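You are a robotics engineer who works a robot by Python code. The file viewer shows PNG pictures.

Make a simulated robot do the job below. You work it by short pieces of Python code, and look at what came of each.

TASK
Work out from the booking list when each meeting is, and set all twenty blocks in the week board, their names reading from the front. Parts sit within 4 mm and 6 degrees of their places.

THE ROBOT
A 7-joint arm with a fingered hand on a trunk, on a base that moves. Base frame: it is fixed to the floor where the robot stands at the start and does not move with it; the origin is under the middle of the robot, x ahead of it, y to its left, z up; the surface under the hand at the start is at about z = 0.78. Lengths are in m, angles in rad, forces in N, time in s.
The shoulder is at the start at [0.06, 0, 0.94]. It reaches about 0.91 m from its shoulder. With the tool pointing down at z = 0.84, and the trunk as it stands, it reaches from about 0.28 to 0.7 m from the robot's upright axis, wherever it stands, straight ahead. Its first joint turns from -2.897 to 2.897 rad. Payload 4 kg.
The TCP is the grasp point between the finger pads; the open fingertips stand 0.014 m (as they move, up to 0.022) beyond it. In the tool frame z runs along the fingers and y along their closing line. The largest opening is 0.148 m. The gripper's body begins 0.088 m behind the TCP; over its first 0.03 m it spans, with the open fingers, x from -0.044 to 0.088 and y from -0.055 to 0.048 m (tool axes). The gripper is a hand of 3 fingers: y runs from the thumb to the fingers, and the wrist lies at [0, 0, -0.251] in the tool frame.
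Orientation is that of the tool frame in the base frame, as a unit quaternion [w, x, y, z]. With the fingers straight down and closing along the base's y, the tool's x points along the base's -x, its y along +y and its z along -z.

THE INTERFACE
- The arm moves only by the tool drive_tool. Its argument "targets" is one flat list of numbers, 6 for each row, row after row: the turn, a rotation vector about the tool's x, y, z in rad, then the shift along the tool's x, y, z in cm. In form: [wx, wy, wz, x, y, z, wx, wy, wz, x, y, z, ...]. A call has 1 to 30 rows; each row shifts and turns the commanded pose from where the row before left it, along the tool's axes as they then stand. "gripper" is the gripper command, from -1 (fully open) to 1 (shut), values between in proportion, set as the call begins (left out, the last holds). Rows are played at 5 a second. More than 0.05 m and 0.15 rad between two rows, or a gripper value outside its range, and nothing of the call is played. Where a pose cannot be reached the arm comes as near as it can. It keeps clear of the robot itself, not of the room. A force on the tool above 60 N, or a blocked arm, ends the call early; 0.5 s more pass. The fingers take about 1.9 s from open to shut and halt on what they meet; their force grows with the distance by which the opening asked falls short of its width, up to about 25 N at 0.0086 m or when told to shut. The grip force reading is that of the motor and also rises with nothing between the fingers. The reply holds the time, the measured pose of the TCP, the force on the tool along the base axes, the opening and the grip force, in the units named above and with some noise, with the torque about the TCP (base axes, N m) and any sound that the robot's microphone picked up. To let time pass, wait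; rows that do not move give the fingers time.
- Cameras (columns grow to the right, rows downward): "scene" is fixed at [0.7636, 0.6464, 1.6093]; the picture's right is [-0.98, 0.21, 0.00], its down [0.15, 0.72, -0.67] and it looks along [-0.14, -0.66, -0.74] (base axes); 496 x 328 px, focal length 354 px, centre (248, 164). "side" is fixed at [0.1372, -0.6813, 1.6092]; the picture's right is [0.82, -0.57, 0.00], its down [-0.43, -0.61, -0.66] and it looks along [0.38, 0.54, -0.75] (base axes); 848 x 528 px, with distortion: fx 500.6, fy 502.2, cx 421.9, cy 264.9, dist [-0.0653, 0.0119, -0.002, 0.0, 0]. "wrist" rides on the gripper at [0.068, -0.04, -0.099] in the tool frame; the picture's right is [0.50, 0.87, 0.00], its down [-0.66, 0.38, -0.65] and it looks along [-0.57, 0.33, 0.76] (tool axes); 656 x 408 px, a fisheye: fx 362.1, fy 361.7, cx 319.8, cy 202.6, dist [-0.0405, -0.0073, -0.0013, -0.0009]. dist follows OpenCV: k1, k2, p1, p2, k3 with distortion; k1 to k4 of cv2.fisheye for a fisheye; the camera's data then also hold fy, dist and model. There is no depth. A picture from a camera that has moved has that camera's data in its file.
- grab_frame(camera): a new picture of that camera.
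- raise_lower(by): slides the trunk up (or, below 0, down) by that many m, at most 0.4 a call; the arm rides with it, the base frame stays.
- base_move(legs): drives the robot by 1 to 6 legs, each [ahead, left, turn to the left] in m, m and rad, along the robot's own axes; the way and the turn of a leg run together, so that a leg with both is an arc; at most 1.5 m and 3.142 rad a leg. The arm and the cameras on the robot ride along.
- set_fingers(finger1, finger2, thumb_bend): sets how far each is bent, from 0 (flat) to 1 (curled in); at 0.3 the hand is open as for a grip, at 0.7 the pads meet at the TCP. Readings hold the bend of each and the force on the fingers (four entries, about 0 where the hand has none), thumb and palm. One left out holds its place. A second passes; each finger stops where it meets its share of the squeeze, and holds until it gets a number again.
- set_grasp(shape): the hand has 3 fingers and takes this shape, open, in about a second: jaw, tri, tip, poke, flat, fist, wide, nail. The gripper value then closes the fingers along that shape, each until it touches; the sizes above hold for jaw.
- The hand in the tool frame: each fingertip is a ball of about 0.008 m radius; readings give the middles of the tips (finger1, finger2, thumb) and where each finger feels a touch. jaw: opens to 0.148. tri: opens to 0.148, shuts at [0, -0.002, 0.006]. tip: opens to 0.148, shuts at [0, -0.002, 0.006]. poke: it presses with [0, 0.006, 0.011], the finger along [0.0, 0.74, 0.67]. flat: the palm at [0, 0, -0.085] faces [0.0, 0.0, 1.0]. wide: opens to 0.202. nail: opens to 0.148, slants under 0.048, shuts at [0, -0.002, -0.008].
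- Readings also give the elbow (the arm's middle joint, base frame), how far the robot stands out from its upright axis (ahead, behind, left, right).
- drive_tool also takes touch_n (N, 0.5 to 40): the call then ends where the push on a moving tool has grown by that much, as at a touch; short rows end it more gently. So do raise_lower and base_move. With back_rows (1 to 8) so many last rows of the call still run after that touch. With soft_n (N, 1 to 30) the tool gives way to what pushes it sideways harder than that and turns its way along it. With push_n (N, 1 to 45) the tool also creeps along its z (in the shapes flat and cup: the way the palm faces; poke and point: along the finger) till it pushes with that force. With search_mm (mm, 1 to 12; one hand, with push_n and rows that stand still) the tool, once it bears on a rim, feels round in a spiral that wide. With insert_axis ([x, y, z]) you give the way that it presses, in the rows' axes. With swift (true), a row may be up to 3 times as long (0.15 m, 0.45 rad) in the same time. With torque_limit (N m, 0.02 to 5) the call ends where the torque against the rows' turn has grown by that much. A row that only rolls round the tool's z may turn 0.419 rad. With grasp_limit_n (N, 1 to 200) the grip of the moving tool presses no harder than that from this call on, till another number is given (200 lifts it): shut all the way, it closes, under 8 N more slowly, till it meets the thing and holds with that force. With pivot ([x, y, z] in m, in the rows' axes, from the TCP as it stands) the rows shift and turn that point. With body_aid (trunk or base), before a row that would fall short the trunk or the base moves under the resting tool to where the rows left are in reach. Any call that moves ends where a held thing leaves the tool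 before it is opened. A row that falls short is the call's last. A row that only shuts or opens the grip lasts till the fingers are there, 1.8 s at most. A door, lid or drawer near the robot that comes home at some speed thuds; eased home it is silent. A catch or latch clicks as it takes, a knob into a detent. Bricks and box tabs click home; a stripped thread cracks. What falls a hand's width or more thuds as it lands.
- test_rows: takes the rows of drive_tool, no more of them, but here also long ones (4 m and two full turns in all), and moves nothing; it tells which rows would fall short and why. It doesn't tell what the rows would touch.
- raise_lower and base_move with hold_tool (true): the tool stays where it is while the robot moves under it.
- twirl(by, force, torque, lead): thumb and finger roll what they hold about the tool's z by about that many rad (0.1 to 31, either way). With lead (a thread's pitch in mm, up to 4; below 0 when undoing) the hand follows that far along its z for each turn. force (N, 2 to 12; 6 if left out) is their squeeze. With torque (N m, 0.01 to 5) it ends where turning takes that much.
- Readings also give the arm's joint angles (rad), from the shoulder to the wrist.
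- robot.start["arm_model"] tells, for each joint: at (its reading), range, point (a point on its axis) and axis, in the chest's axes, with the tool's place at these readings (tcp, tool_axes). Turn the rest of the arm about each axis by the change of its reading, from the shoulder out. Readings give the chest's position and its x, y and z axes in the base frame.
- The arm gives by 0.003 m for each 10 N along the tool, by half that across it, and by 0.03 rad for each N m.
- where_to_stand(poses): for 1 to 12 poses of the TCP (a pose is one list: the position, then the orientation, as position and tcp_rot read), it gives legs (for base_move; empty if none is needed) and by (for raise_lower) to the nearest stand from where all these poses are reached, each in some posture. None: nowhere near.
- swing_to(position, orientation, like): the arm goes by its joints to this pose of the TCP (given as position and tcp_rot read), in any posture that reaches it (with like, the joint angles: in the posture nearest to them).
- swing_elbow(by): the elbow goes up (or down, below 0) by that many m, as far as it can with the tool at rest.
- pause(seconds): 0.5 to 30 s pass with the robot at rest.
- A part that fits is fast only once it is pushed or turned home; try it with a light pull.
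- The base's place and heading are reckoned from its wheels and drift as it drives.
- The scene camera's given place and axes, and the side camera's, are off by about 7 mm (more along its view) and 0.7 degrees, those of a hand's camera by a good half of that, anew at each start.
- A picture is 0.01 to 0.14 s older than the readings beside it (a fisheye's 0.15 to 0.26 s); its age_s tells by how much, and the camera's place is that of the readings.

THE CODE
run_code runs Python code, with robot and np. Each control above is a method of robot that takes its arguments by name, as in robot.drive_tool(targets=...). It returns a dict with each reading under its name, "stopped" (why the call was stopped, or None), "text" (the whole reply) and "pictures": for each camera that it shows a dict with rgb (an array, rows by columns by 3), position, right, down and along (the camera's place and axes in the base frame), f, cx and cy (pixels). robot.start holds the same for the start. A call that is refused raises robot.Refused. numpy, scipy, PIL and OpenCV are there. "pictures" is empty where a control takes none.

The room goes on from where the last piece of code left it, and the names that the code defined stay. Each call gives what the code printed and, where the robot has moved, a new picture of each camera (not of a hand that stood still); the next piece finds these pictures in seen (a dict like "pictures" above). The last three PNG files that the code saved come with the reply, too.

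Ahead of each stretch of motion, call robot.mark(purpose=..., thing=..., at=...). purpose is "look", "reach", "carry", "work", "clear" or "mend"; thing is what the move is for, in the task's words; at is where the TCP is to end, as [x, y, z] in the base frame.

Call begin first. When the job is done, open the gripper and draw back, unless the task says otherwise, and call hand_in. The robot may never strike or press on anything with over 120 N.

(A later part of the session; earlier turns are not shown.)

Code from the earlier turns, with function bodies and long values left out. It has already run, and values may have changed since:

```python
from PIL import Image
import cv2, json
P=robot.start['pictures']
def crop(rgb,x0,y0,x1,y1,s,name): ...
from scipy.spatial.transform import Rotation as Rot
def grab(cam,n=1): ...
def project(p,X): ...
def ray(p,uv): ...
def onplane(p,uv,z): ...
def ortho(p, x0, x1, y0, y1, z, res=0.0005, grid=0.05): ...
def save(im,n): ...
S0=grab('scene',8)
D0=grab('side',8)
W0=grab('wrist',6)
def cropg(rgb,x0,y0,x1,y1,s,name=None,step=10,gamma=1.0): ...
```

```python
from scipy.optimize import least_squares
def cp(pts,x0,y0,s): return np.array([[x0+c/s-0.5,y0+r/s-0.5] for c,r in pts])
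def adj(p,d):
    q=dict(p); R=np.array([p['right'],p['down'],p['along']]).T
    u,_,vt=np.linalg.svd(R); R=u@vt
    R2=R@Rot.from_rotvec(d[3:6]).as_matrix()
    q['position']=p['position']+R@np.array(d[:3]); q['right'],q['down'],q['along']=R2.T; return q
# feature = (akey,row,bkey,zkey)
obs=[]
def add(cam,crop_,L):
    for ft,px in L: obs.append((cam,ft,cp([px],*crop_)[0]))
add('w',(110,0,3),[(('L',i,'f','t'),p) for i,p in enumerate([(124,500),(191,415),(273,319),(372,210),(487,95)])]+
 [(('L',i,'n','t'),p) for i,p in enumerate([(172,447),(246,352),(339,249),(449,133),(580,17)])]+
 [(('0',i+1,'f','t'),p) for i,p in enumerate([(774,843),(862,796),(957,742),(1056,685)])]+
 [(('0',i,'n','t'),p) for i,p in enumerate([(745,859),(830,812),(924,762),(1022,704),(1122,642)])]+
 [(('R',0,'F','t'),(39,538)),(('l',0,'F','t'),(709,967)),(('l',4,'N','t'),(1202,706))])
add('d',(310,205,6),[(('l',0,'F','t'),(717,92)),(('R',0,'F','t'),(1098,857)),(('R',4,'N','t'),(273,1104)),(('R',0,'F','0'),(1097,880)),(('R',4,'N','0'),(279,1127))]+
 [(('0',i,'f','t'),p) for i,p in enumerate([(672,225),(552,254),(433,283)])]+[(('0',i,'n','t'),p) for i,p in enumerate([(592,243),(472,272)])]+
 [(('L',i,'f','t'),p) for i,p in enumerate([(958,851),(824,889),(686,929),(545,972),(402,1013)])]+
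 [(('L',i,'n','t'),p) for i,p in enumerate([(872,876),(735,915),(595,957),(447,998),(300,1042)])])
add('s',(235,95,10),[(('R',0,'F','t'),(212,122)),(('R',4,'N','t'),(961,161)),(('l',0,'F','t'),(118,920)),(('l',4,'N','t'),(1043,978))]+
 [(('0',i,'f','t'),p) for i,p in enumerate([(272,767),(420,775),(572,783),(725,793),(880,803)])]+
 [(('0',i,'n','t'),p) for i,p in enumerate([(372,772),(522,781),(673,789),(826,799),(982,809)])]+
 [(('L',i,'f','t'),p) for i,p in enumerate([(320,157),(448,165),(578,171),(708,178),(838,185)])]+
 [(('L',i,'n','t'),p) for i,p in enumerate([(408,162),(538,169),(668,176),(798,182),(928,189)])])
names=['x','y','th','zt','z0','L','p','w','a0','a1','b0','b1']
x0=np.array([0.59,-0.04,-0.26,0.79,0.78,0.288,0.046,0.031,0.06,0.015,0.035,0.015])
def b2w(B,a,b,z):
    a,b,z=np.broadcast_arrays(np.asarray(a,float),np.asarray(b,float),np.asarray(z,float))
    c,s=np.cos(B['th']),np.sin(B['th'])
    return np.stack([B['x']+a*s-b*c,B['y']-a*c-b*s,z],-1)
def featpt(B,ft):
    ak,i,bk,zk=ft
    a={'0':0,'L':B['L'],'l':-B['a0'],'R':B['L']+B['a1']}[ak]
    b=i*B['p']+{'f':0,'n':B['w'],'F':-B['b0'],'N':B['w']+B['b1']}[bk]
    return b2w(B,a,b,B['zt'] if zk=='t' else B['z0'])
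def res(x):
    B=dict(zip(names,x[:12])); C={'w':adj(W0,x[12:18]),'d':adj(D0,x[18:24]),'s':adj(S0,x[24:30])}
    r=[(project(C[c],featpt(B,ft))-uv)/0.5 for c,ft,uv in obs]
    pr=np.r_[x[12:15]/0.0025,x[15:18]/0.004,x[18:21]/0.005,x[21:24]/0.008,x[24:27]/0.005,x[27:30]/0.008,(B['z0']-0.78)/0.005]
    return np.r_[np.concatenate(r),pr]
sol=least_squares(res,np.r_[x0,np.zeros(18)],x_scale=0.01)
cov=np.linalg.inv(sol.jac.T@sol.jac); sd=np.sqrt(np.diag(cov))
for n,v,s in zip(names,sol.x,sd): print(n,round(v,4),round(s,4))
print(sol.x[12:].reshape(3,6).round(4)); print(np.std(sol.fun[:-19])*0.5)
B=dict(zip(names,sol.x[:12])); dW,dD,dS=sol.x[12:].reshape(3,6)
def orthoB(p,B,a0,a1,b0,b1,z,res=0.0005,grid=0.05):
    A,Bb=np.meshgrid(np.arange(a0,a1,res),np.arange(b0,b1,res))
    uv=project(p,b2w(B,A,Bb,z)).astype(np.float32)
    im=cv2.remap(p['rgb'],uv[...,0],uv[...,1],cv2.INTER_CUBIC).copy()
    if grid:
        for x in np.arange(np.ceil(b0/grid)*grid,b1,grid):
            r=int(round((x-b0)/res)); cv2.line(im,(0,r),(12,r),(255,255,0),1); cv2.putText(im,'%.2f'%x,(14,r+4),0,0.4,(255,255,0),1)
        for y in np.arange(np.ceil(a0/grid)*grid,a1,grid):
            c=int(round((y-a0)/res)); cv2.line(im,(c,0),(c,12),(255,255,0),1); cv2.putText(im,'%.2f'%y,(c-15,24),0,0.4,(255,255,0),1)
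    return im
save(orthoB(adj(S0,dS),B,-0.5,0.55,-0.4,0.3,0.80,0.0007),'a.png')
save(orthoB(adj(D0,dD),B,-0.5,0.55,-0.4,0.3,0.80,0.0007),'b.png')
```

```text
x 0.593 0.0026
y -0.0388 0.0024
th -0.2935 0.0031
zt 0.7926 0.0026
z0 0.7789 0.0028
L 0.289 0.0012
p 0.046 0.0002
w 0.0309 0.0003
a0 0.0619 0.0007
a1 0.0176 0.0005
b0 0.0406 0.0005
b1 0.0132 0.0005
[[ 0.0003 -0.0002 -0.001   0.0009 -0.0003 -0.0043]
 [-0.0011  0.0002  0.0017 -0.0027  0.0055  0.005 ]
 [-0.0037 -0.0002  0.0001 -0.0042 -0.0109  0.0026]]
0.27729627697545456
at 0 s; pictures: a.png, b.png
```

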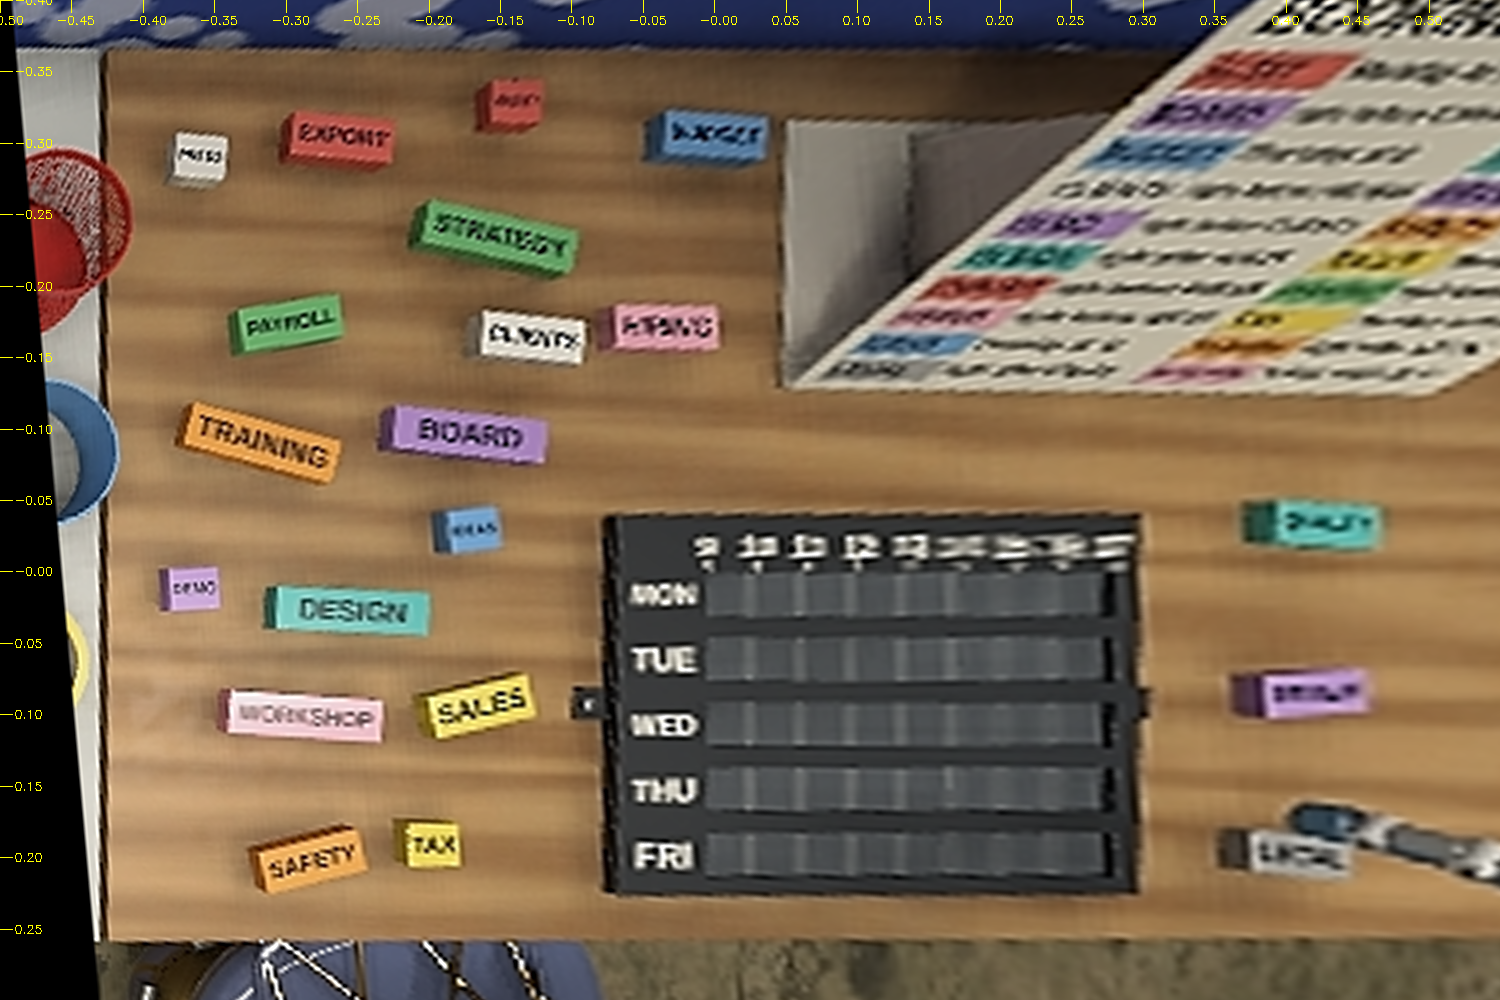

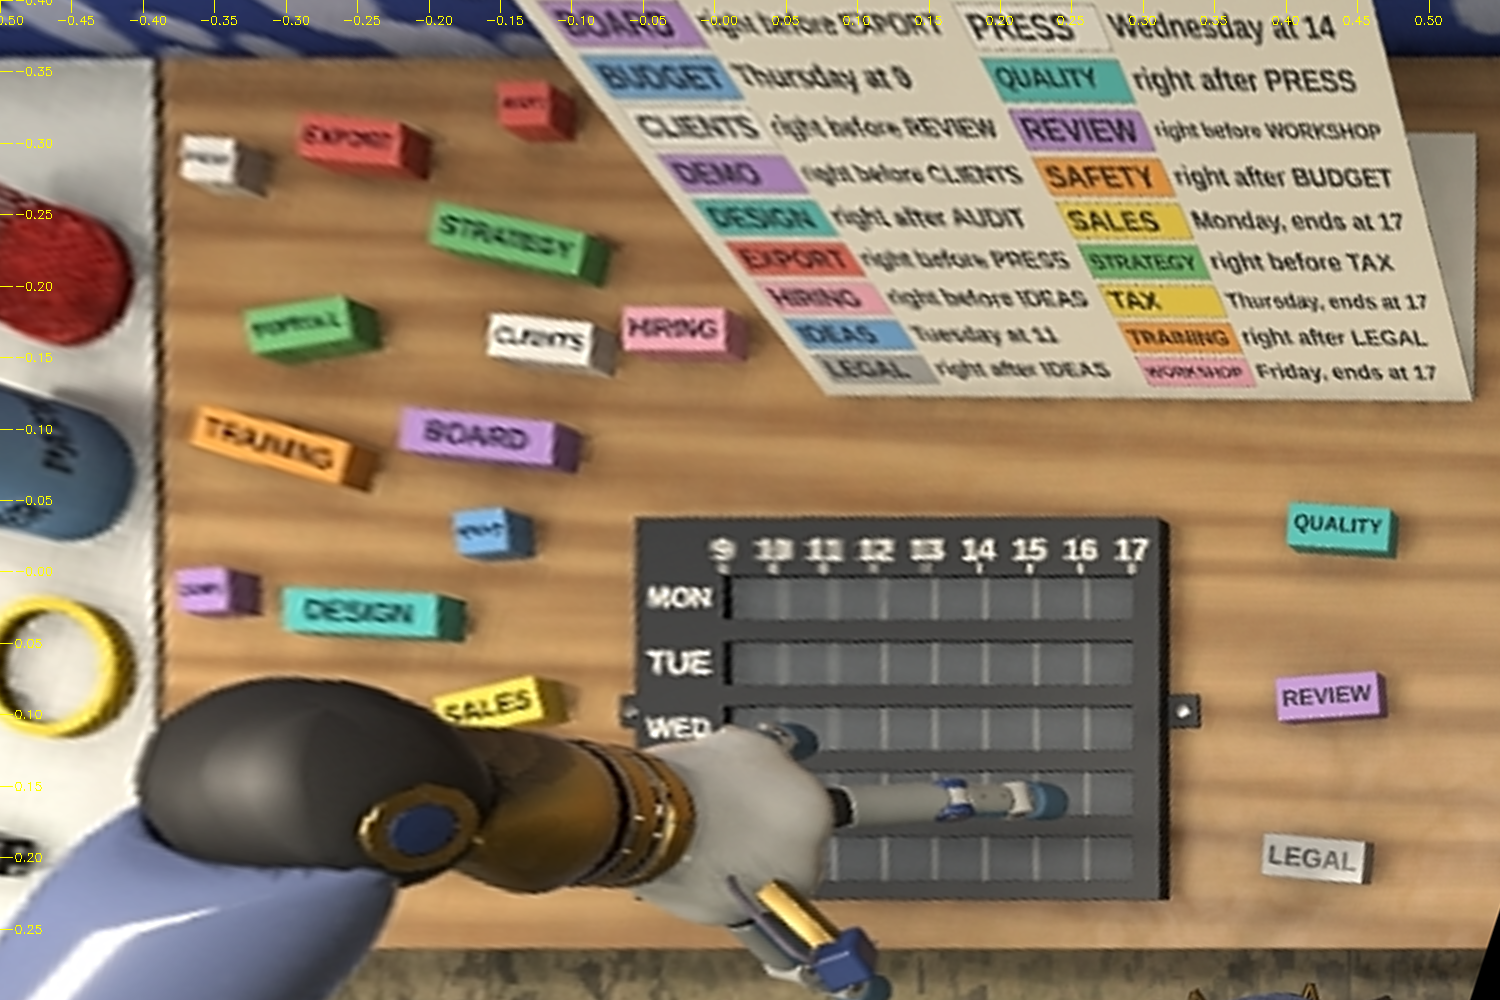

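```python
cropg(S0['rgb'],0,0,496,328,3,'a.png',20,0.8)
cropg(D0['rgb'],0,60,424,528,3,'b.png',20,0.7)
cropg(D0['rgb'],424,0,848,528,3,'c.png',20,0.7)
```

```text
at 0 s; pictures: a.png, b.png, c.png
```

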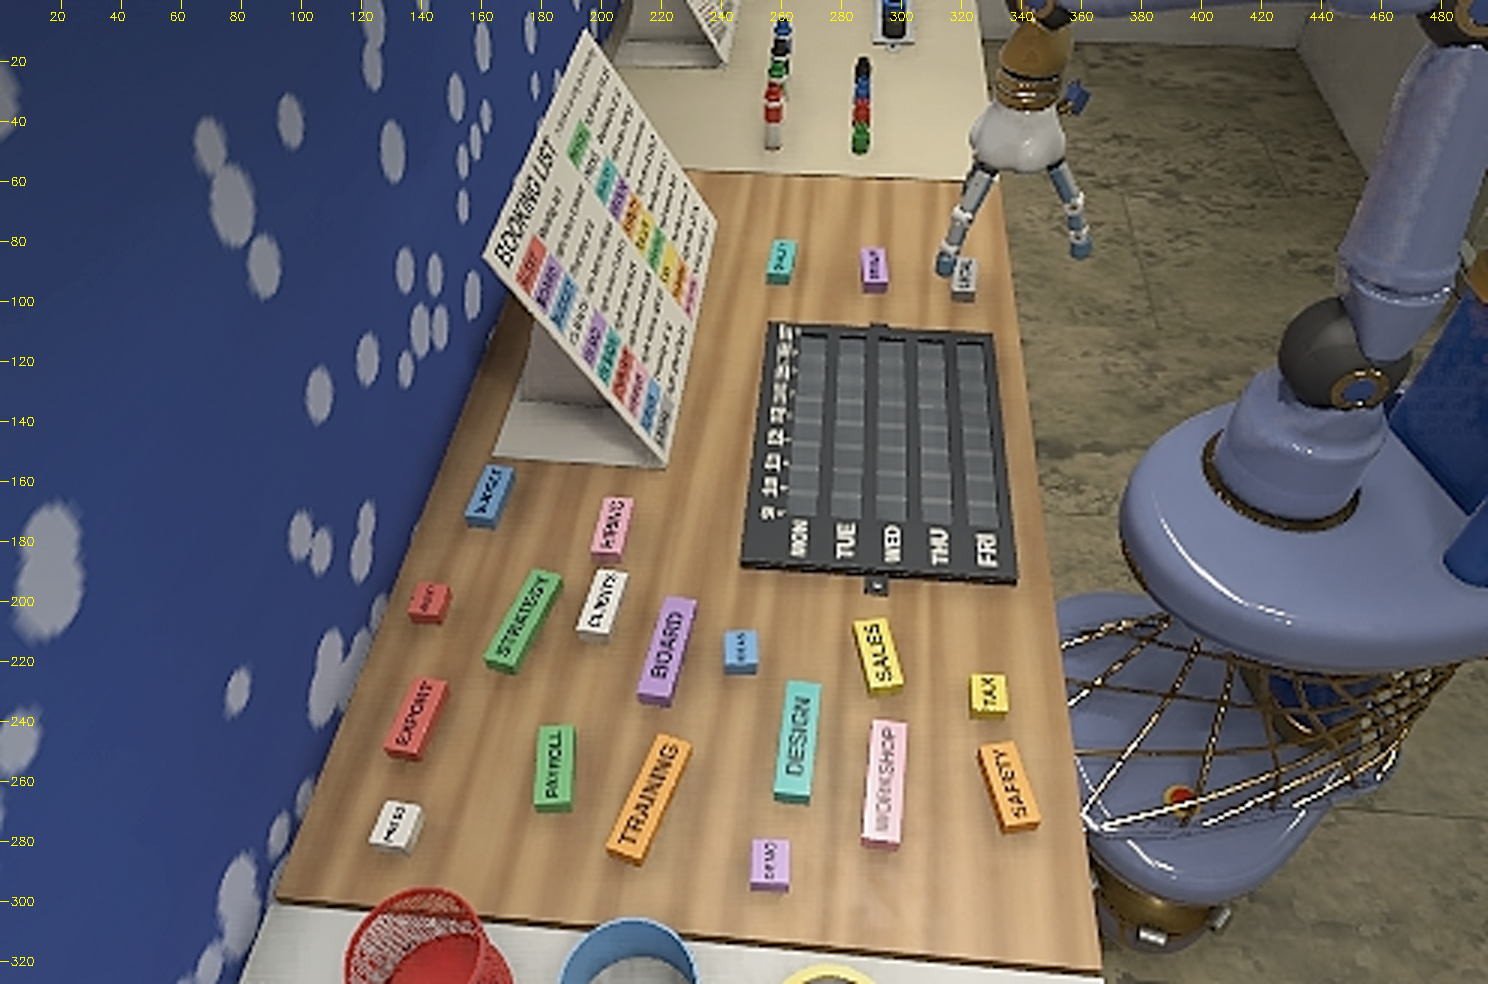

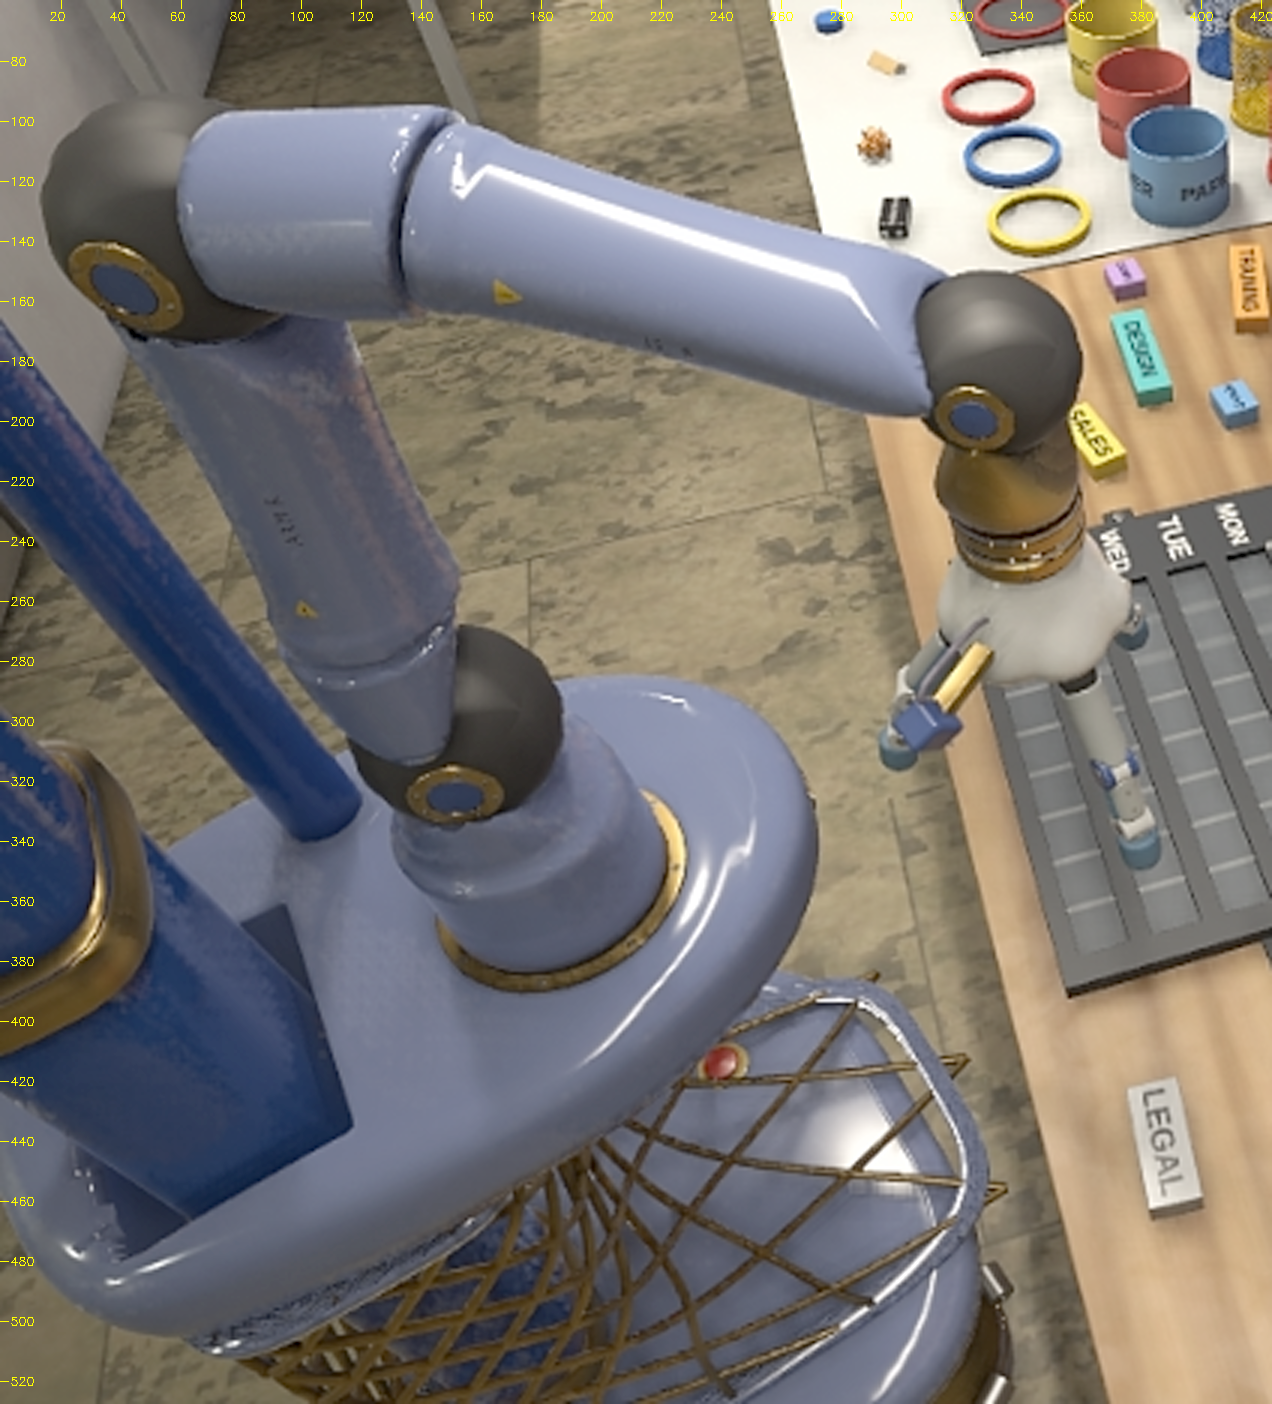

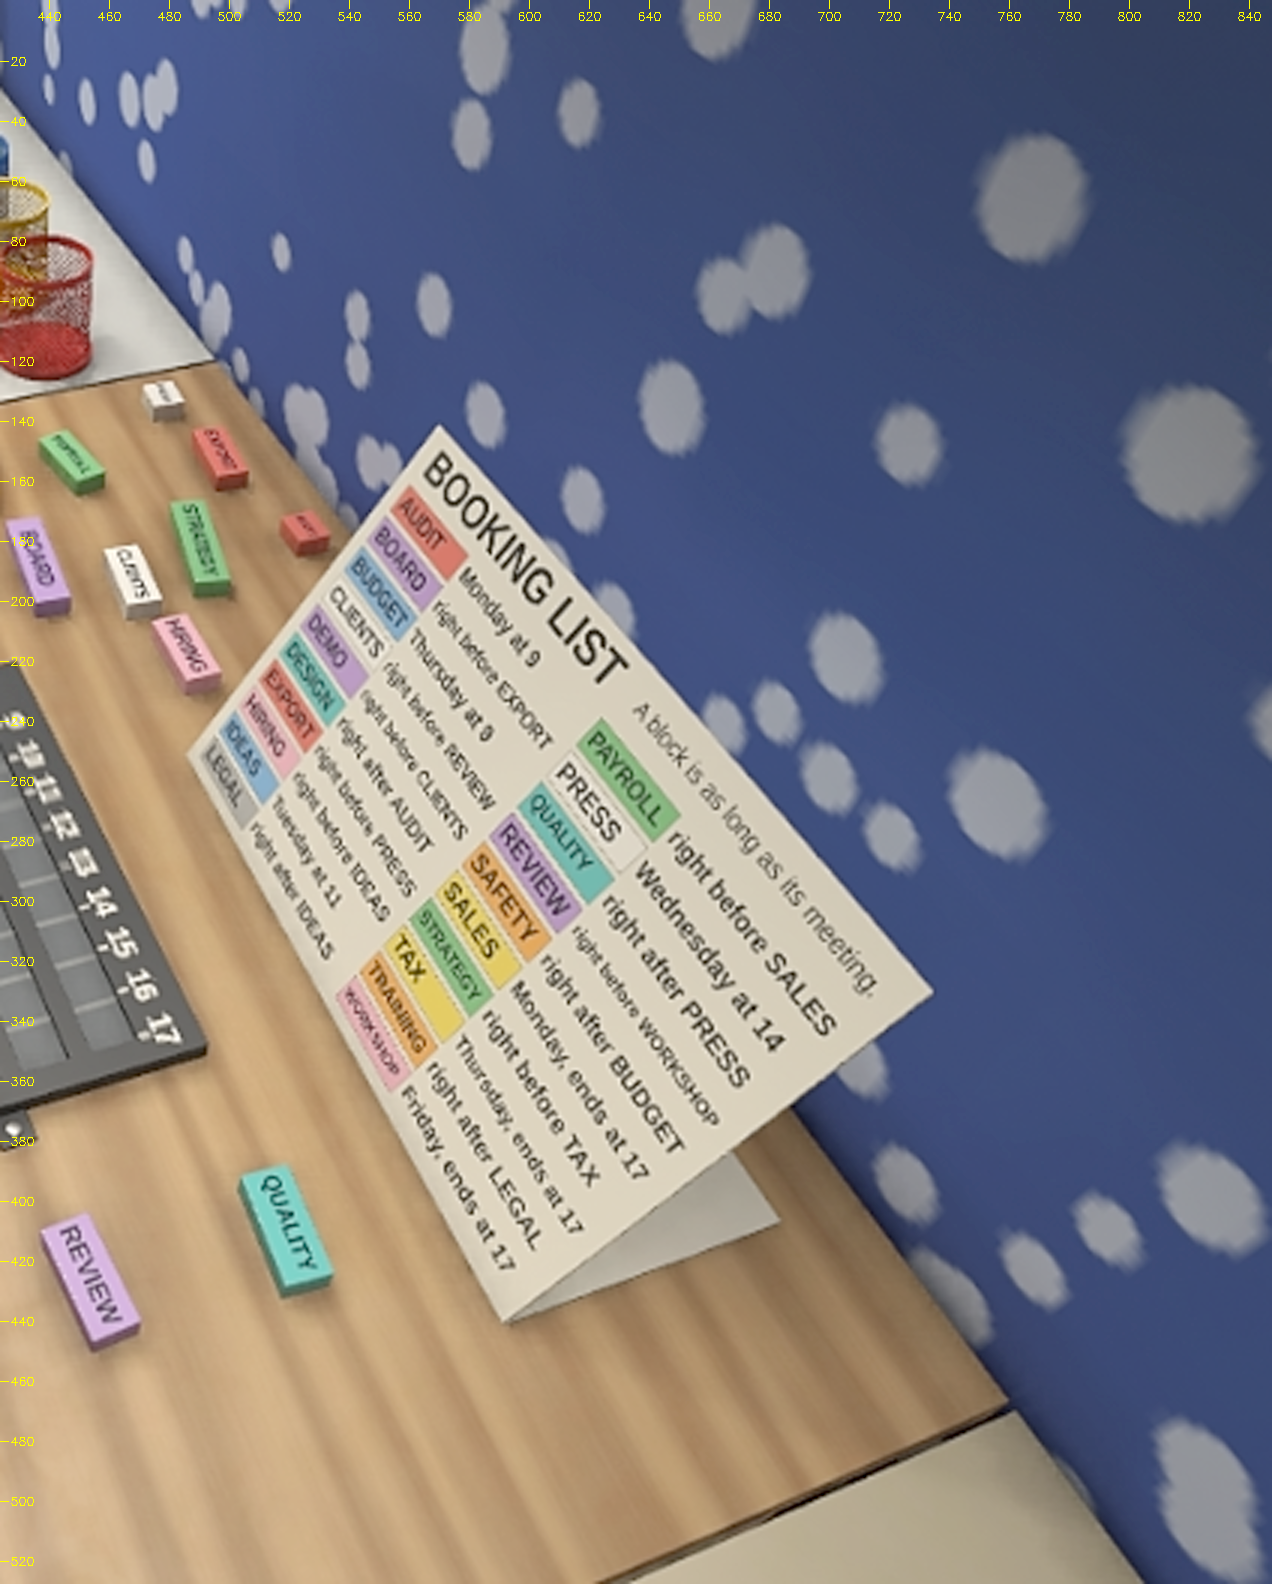

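```python
S=adj(S0,dS); D=adj(D0,dD)
def w2b(B,X):
    X=np.asarray(X,float); c,s=np.cos(B['th']),np.sin(B['th']); dx=X[...,0]-B['x']; dy=X[...,1]-B['y']
    return np.stack([dx*s-dy*c,-(dx*c+dy*s),X[...,2]],-1)
def tri(L):
    A=np.zeros((3,3));b=np.zeros(3)
    for p,uv in L:
        d=ray(p,uv)[0]; M=np.eye(3)-np.outer(d,d); A+=M; b+=M@p['position']
    X=np.linalg.solve(A,b); return X,[np.round(project(p,X)-uv,1) for p,uv in L]
sc=lambda p:cp([p],0,0,3)[0]; db=lambda p:cp([p],0,60,3)[0]; dc=lambda p:cp([p],424,0,3)[0]
for n,a,b in [('list top left',sc((483,254)),dc((439,425))),('list top right',sc((586,28)),dc((934,991))),('list bot left',sc((667,467)),dc((187,754))),('list bot right',sc((717,220)),dc((505,1324))),
              ('table far left',sc((276,897)),dc((218,361))),('estop',sc((1180,800)),db((722,1062)))]:
    X,e=tri([(S,a),(D,b)]); print(n,X.round(3),w2b(B,X).round(3),e)
def wallim(p,b):
    A,Z=np.meshgrid(np.arange(-0.5,0.0,0.002),np.arange(1.3,0.85,-0.002))
    uv=project(p,b2w(B,A,b,Z)).astype(np.float32)
    return cv2.remap(p['rgb'],uv[...,0],uv[...,1],cv2.INTER_LINEAR)
for b in np.arange(-0.36,-0.47,-0.01):
    i1,i2=wallim(S,b),wallim(D,b); m=(i1.sum(2)>0)&(i2.sum(2)>0)
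    print(round(b,3),np.corrcoef(i1[...,0][m],i2[...,0][m])[0,1].round(3))
print(w2b(B,[0,0,0]))
# platform outline at z=0.778
for p,pts in [(S,[sc((1122,520)),sc((1160,440)),sc((1170,610)),sc((1300,660))]),(D,[db((818,850)),db((790,760)),db((650,678)),db((760,1000)),db((500,1195))])]:
    print(onplane(p,pts,0.76).round(3))
cropg(W0['rgb'],0,0,656,408,2,'a.png',40,0.6)
```

```text
list top left [ 0.842 -0.185  1.046] [ 0.068 -0.281  1.046] [array([0.2, 0.1]), array([ 0.3, -0.2])]
list top right [ 0.706 -0.624  1.044] [ 0.527 -0.278  1.044] [array([-0.3, -0.3]), array([-0.9,  0.4])]
list bot left [ 0.7   -0.139  0.784] [ 0.065 -0.132  0.784] [array([-0.1, -0. ]), array([-0.1,  0. ])]
list bot right [ 0.563 -0.581  0.785] [ 0.527 -0.128  0.785] [array([0., 0.]), array([ 0.1, -0. ])]
table far left [1.073 0.252 0.779] [-0.418 -0.376  0.779] [array([-0.5, -0.2]), array([-0.4,  0.2])]
estop [0.072 0.124 0.261] [-0.005  0.546  0.261] [array([0.6, 0. ]), array([ 0.8, -0. ])]
-0.36 -0.053
-0.37 0.113
-0.38 0.575
-0.39 0.122
-0.4 -0.112
-0.41 -0.063
-0.42 0.003
-0.43 -0.017
-0.44 0.037
-0.45 -0.003
-0.46 -0.054
[0.13439297 0.57885833 0.        ]
[[ 0.243  0.015  0.76 ]
 [ 0.151 -0.086  0.76 ]
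 [ 0.248  0.132  0.76 ]
 [ 0.156  0.21   0.76 ]]
[[ 0.207 -0.068  0.76 ]
 [ 0.222  0.012  0.76 ]
 [ 0.167  0.141  0.76 ]
 [ 0.131 -0.148  0.76 ]
 [-0.044 -0.177  0.76 ]]
at 0 s; pictures: a.png
```

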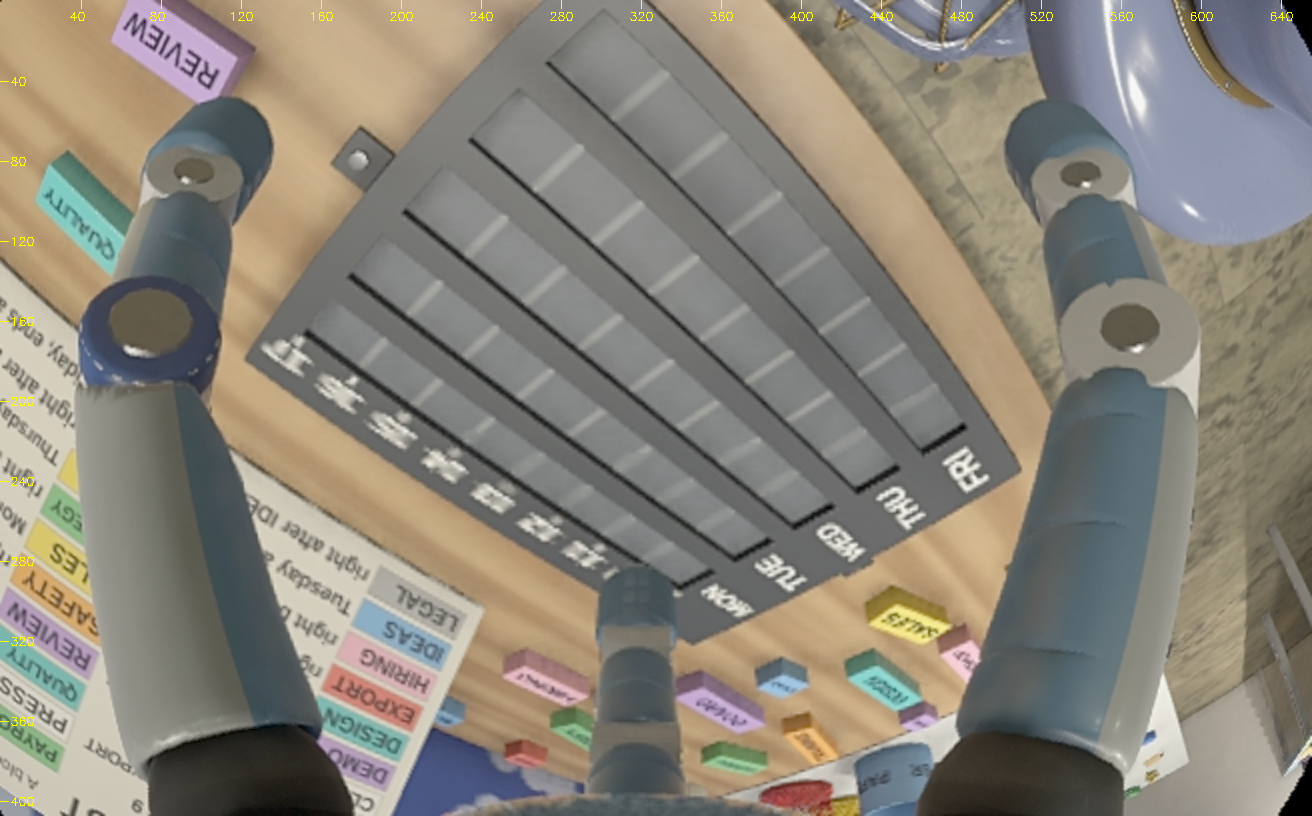

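```python
from scipy.ndimage import map_coordinates, gaussian_filter
BL={ # name:(hours,row,start,a,b,yaw deg (ccw from above))
'AUDIT':(1,0,9,-0.137,-0.330,0),'DESIGN':(3,0,10,-0.25,0.03,-3),'PAYROLL':(2,0,13,-0.295,-0.175,10),'SALES':(2,0,15,-0.163,0.095,13),
'HIRING':(2,1,9,-0.032,-0.17,0),'IDEAS':(1,1,11,-0.167,-0.03,5),'LEGAL':(2,1,12,0.417,0.2,-5),'TRAINING':(3,1,14,-0.316,-0.09,-15),
'BOARD':(3,2,9,-0.17,-0.095,-6),'EXPORT':(2,2,12,-0.26,-0.305,-4),'PRESS':(1,2,14,-0.358,-0.29,-5),'QUALITY':(2,2,15,0.435,-0.033,-3),
'BUDGET':(2,3,9,0.003,-0.305,-3),'SAFETY':(2,3,11,-0.28,0.2,13),'STRATEGY':(3,3,13,-0.149,-0.234,-12),'TAX':(1,3,16,-0.195,0.19,0),
'DEMO':(1,4,9,-0.363,0.012,2),'CLIENTS':(2,4,10,-0.126,-0.165,-5),'REVIEW':(2,4,12,0.428,0.087,4),'WORKSHOP':(3,4,14,-0.286,0.1,-4)}
def Rz(t): return Rot.from_rotvec([0,0,t]).as_matrix()
# block frame: x = reading direction, y = far, z = up ; origin = middle of top face
def blockT(B,a,b,yaw,ztop):
    T=np.eye(4); T[:3,:3]=Rz(B['th']-np.pi/2+yaw); T[:3,3]=b2w(B,a,b,ztop); return T
def tf(T,X): return np.asarray(X)@T[:3,:3].T+T[:3,3]
def box_edges(T,dims,cam_pos,n_per_m=250,bottom=True,margin=0.002):
    """visible edges: unit-box coords of samples and directions"""
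    L,W,H=dims; c=(np.asarray(cam_pos)-T[:3,3])@T[:3,:3]
    vis={(0,1):c[0]>L/2,(0,-1):c[0]<-L/2,(1,1):c[1]>W/2,(1,-1):c[1]<-W/2,(2,1):c[2]>0,(2,-1):False}
    U=[];Dd=[];K=[]
    for ax in range(3):
        o=[i for i in range(3) if i!=ax]
        for s1 in(-1,1):
            for s2 in(-1,1):
                v1,v2=vis[(o[0],s1)],vis[(o[1],s2)]
                if not(v1 or v2): continue
                isb=(o[1]==2 and s2==-1)
                if isb and not bottom: continue
                n=max(3,int(dims[ax]*n_per_m)); m=margin/dims[ax]
                for t in np.linspace(-0.5+m,0.5-m,n):
                    u=np.zeros(3);u[ax]=t;u[o[0]]=s1/2;u[o[1]]=s2/2;u[2]-=0.5
                    d=np.zeros(3);d[ax]=1;U.append(u);Dd.append(d);K.append(2 if isb else (1 if (v1 and v2) else 0))
    return np.array(U),np.array(Dd),np.array(K)
def prep(p):
    if '_im' not in p: p['_im']=gaussian_filter(p['rgb'].astype(np.float32),(0.5,0.5,0))
    return p['_im']
def find_edges(p,X,Dir,rng,mask=None,thr=6):
    im=prep(p); uv=project(p,X); t=project(p,X+Dir*0.0005)-uv; t/=np.linalg.norm(t,axis=1,keepdims=True)+1e-12; n=np.c_[-t[:,1],t[:,0]]
    ss=np.arange(-rng-1,rng+1.01,0.25); prof=0
    for k in(-1,0,1):
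        q=uv[:,None]+ss[None,:,None]*n[:,None]+k*0.8*t[:,None]
        prof=prof+np.stack([map_coordinates(im[...,ch],[q[...,1],q[...,0]],order=1,mode='nearest') for ch in range(3)],-1)/3
    g=np.linalg.norm(prof[:,4:]-prof[:,:-4],axis=2); s=ss[2:-2]
    loc=np.zeros_like(g,bool); loc[:,1:-1]=(g[:,1:-1]>=g[:,2:])&(g[:,1:-1]>=g[:,:-2])
    sc_=np.sqrt(g)*np.exp(-0.5*(s/(0.7*rng))**2)*loc; j=sc_.argmax(1); i=np.arange(len(j))
    off=np.zeros(len(j))
    for k in i:
        lo,hi=max(0,j[k]-3),min(len(s),j[k]+4); w=np.maximum(g[k,lo:hi]-0.75*g[k,j[k]],0); off[k]=(w*s[lo:hi]).sum()/(w.sum()+1e-9)
    h,w=im.shape[:2]
    ok=(g[i,j]>thr)&loc[i,j]&(uv[:,0]>4)&(uv[:,0]<w-5)&(uv[:,1]>4)&(uv[:,1]<h-5)
    if mask is not None:
        ok&=~mask[np.clip(uv[:,1].round().astype(int),0,h-1),np.clip(uv[:,0].round().astype(int),0,w-1)]
    return uv+off[:,None]*n,n,ok
def drawbox(im,p,T,dims,x0,y0,s,col=(0,255,0)):
    U,Dd,K=box_edges(T,dims,p['position'],300,margin=0.0)
    for u,v in project(p,tf(T,U*dims)):
        if abs(u)<3000 and abs(v)<3000: cv2.circle(im,(int(round((u-x0+0.5)*s-0.5)),int(round((v-y0+0.5)*s-0.5))),1,col,-1)
G=dict(gap=0.002,W=0.028,H=0.02)
def dimsof(n,G_=None):
    G_=G_ or G; return np.array([BL[n][0]*0.036-G_['gap'],G_['W'],G_['H']])
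pos={n:np.array([v[3],v[4],np.radians(v[5])]) for n,v in BL.items()}
hidden_side={'BUDGET','SAFETY','TAX','WORKSHOP','SALES'}
NM=list(BL)
dS2,dD2=dS.copy(),dD.copy(); z0=B['z0']
for it,rng in enumerate([2.5,2,1.5,1.5]):
    S=adj(S0,dS2); D=adj(D0,dD2); prep(S);prep(D); E=[]
    for k,n in enumerate(NM):
        T=blockT(B,*pos[n],z0+G['H']); dm=dimsof(n)
        for c,p in(('s',S),('d',D)):
            if c=='d' and n in hidden_side: continue
            U,Dd,K=box_edges(T,dm,p['position'],150)
            q,nn,ok=find_edges(p,tf(T,U*dm),Dd@T[:3,:3].T,rng); E.append((k,c,U[ok],q[ok],nn[ok]))
    def res2(x):
        G_=dict(gap=x[0],W=x[1],H=x[2]); C={'s':adj(S0,x[3:9]),'d':adj(D0,x[9:15])}; r=[]
        for k,c,U,q,nn in E:
            T=blockT(B,*x[15+3*k:18+3*k],z0+x[2]); r.append(((project(C[c],tf(T,U*dimsof(NM[k],G_)))-q)*nn).sum(1)/0.4)
        for c,ft,uv in obs:
            if c!='w': r.append((project(C[c],featpt(B,ft))-uv)/0.3)
        r.append(np.r_[x[3:6]/0.005,x[6:9]/0.008,x[9:12]/0.005,x[12:15]/0.008])
        return np.concatenate(r)
    s2=least_squares(res2,np.r_[G['gap'],G['W'],G['H'],dS2,dD2,np.concatenate([pos[n] for n in NM])],loss='soft_l1',x_scale=0.01,max_nfev=8)
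    x=s2.x; G=dict(gap=x[0],W=x[1],H=x[2]); dS2,dD2=x[3:9],x[9:15]
    for k,n in enumerate(NM): pos[n]=x[15+3*k:18+3*k].copy()
    print(G,np.median(abs(s2.fun))*0.4)
print(dS2.round(4),dD2.round(4))
for n in NM: print(n,pos[n][:2].round(4),np.degrees(pos[n][2]).round(1))
S=adj(S0,dS2); D=adj(D0,dD2)
im=cropg(S['rgb'],115,145,355,305,6)
for n in NM: drawbox(im,S,blockT(B,*pos[n],z0+G['H']),dimsof(n),115,145,6)
save(im,'a.png')
im=cropg(D['rgb'],360,380,550,480,7)
for n in NM: drawbox(im,D,blockT(B,*pos[n],z0+G['H']),dimsof(n),360,380,7)
save(im,'b.png')
```

```text
{'gap': np.float64(0.0009794108939430396), 'W': np.float64(0.029176060891283717), 'H': np.float64(0.017967753738212362)} 0.1766819400470506
{'gap': np.float64(0.0008848653688168888), 'W': np.float64(0.029286021854718156), 'H': np.float64(0.017821450608918377)} 0.16418419984124985
{'gap': np.float64(0.0008111973134327143), 'W': np.float64(0.02933136654385896), 'H': np.float64(0.017868309223742145)} 0.1577281246113616
{'gap': np.float64(0.00078701219444013), 'W': np.float64(0.029335371806721678), 'H': np.float64(0.01786940995436161)} 0.15680304631439068
[-0.0052  0.0028  0.0015 -0.0015 -0.0093  0.002 ] [-0.0007 -0.0013  0.001  -0.004   0.0053  0.0052]
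AUDIT [-0.1364 -0.3299] -0.9
DESIGN [-0.2518  0.0272] -2.4
PAYROLL [-0.295  -0.1749] 8.9
SALES [-0.1612  0.0944] 12.4
HIRING [-0.0311 -0.1723] -0.4
IDEAS [-0.1668 -0.0298] 4.6
LEGAL [0.4176 0.2002] -5.6
TRAINING [-0.3149 -0.0909] -14.9
BOARD [-0.1693 -0.0971] -5.6
EXPORT [-0.2584 -0.3051] -5.9
PRESS [-0.3582 -0.2913] -4.1
QUALITY [ 0.4355 -0.0332] -3.7
BUDGET [ 0.0032 -0.3065] -3.4
SAFETY [-0.2798  0.2028] 13.9
STRATEGY [-0.1479 -0.2353] -12.3
TAX [-0.1948  0.1918] -3.3
DEMO [-0.3627  0.0116] 2.3
CLIENTS [-0.125  -0.1648] -5.7
REVIEW [0.4276 0.0862] 3.8
WORKSHOP [-0.2848  0.1016] -4.0
at 0 s; pictures: a.png, b.png
```

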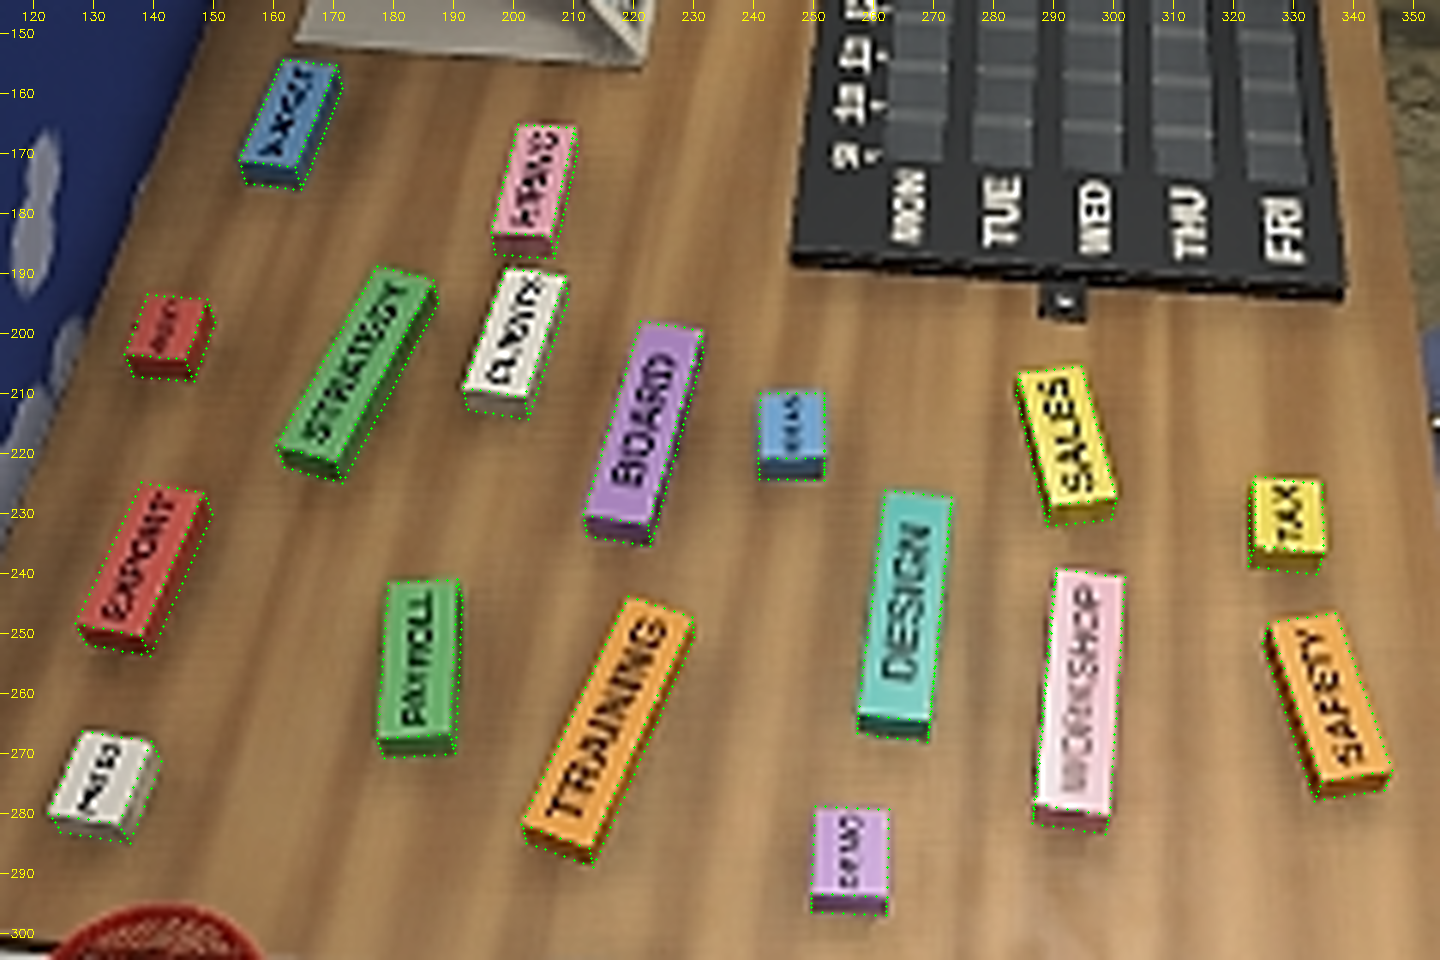

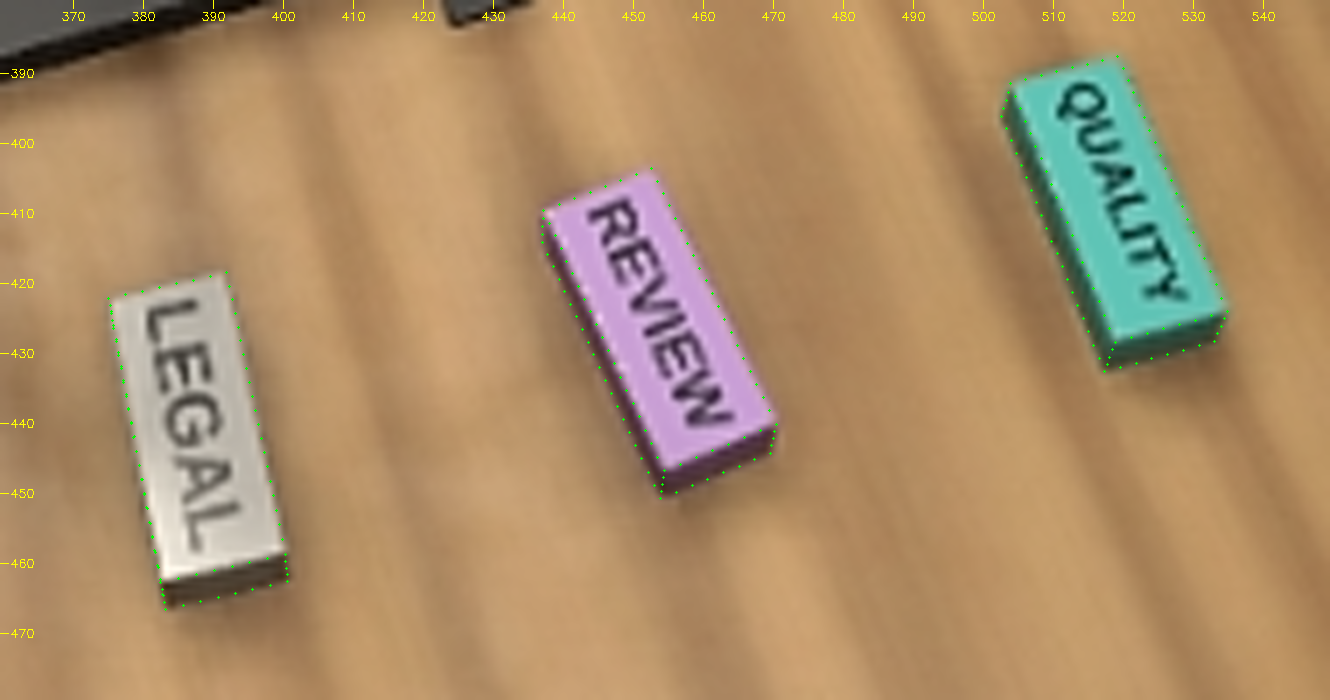

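```python
pos0={n:pos[n].copy() for n in NM}
def q2R(q): return Rot.from_quat([q[1],q[2],q[3],q[0]]).as_matrix()
def R2q(R): q=Rot.from_matrix(R).as_quat(); return [float(q[3]),float(q[0]),float(q[1]),float(q[2])]
def mkT(R,p): T=np.eye(4);T[:3,:3]=R;T[:3,3]=p;return T
FL=np.diag([-1.,1,-1])
def pose7(T): return [float(v) for v in T[:3,3]]+R2q(T[:3,:3])
def gp(n,dz=0.0):
    T=blockT(B,*pos[n],z0+0.02+dz); return mkT(T[:3,:3]@FL,tf(T,[0,0.007,0]))
def pp(n,dz=0.0):
    h,r,s=BL[n][:3]; T=blockT(B,(s-9+h/2)*0.036,r*0.046+0.0155,0,z0+0.028+dz); return mkT(T[:3,:3]@FL,tf(T,[0,0.007,0]))
for L in (['AUDIT'],['PRESS'],['BUDGET'],['AUDIT','PRESS','BUDGET','EXPORT'],['DEMO'],['QUALITY'],['DESIGN','IDEAS']):
    r=robot.where_to_stand(poses=[pose7(gp(n)) for n in L]+[pose7(pp(n)) for n in L]); print(L,r['text'])
print({k:v for k,v in r.items() if k!='text'})
```

```text
['AUDIT'] legs: [[0.375, 0.075, 0.0]]
by: -0.1
['PRESS'] legs: [[0.375, 0.075, 0.0]]
by: 0.2
['BUDGET'] legs: [[0.3, -0.15, 0.0]]
by: -0.1
['AUDIT', 'PRESS', 'BUDGET', 'EXPORT'] legs: None
by: None
['DEMO'] legs: [[0.15, 0.225, 0.0]]
by: 0.0
['QUALITY'] legs: [[0.075, -0.075, 0.0]]
by: 0.1
['DESIGN', 'IDEAS'] legs: [[0.15, 0.0, 0.0]]
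by: -0.1
{'stopped': None, 'legs': [[0.15, 0.0, 0.0]], 'by': -0.1, 'pictures': {}}
at 0 s; pictures: scene, wrist, side
```

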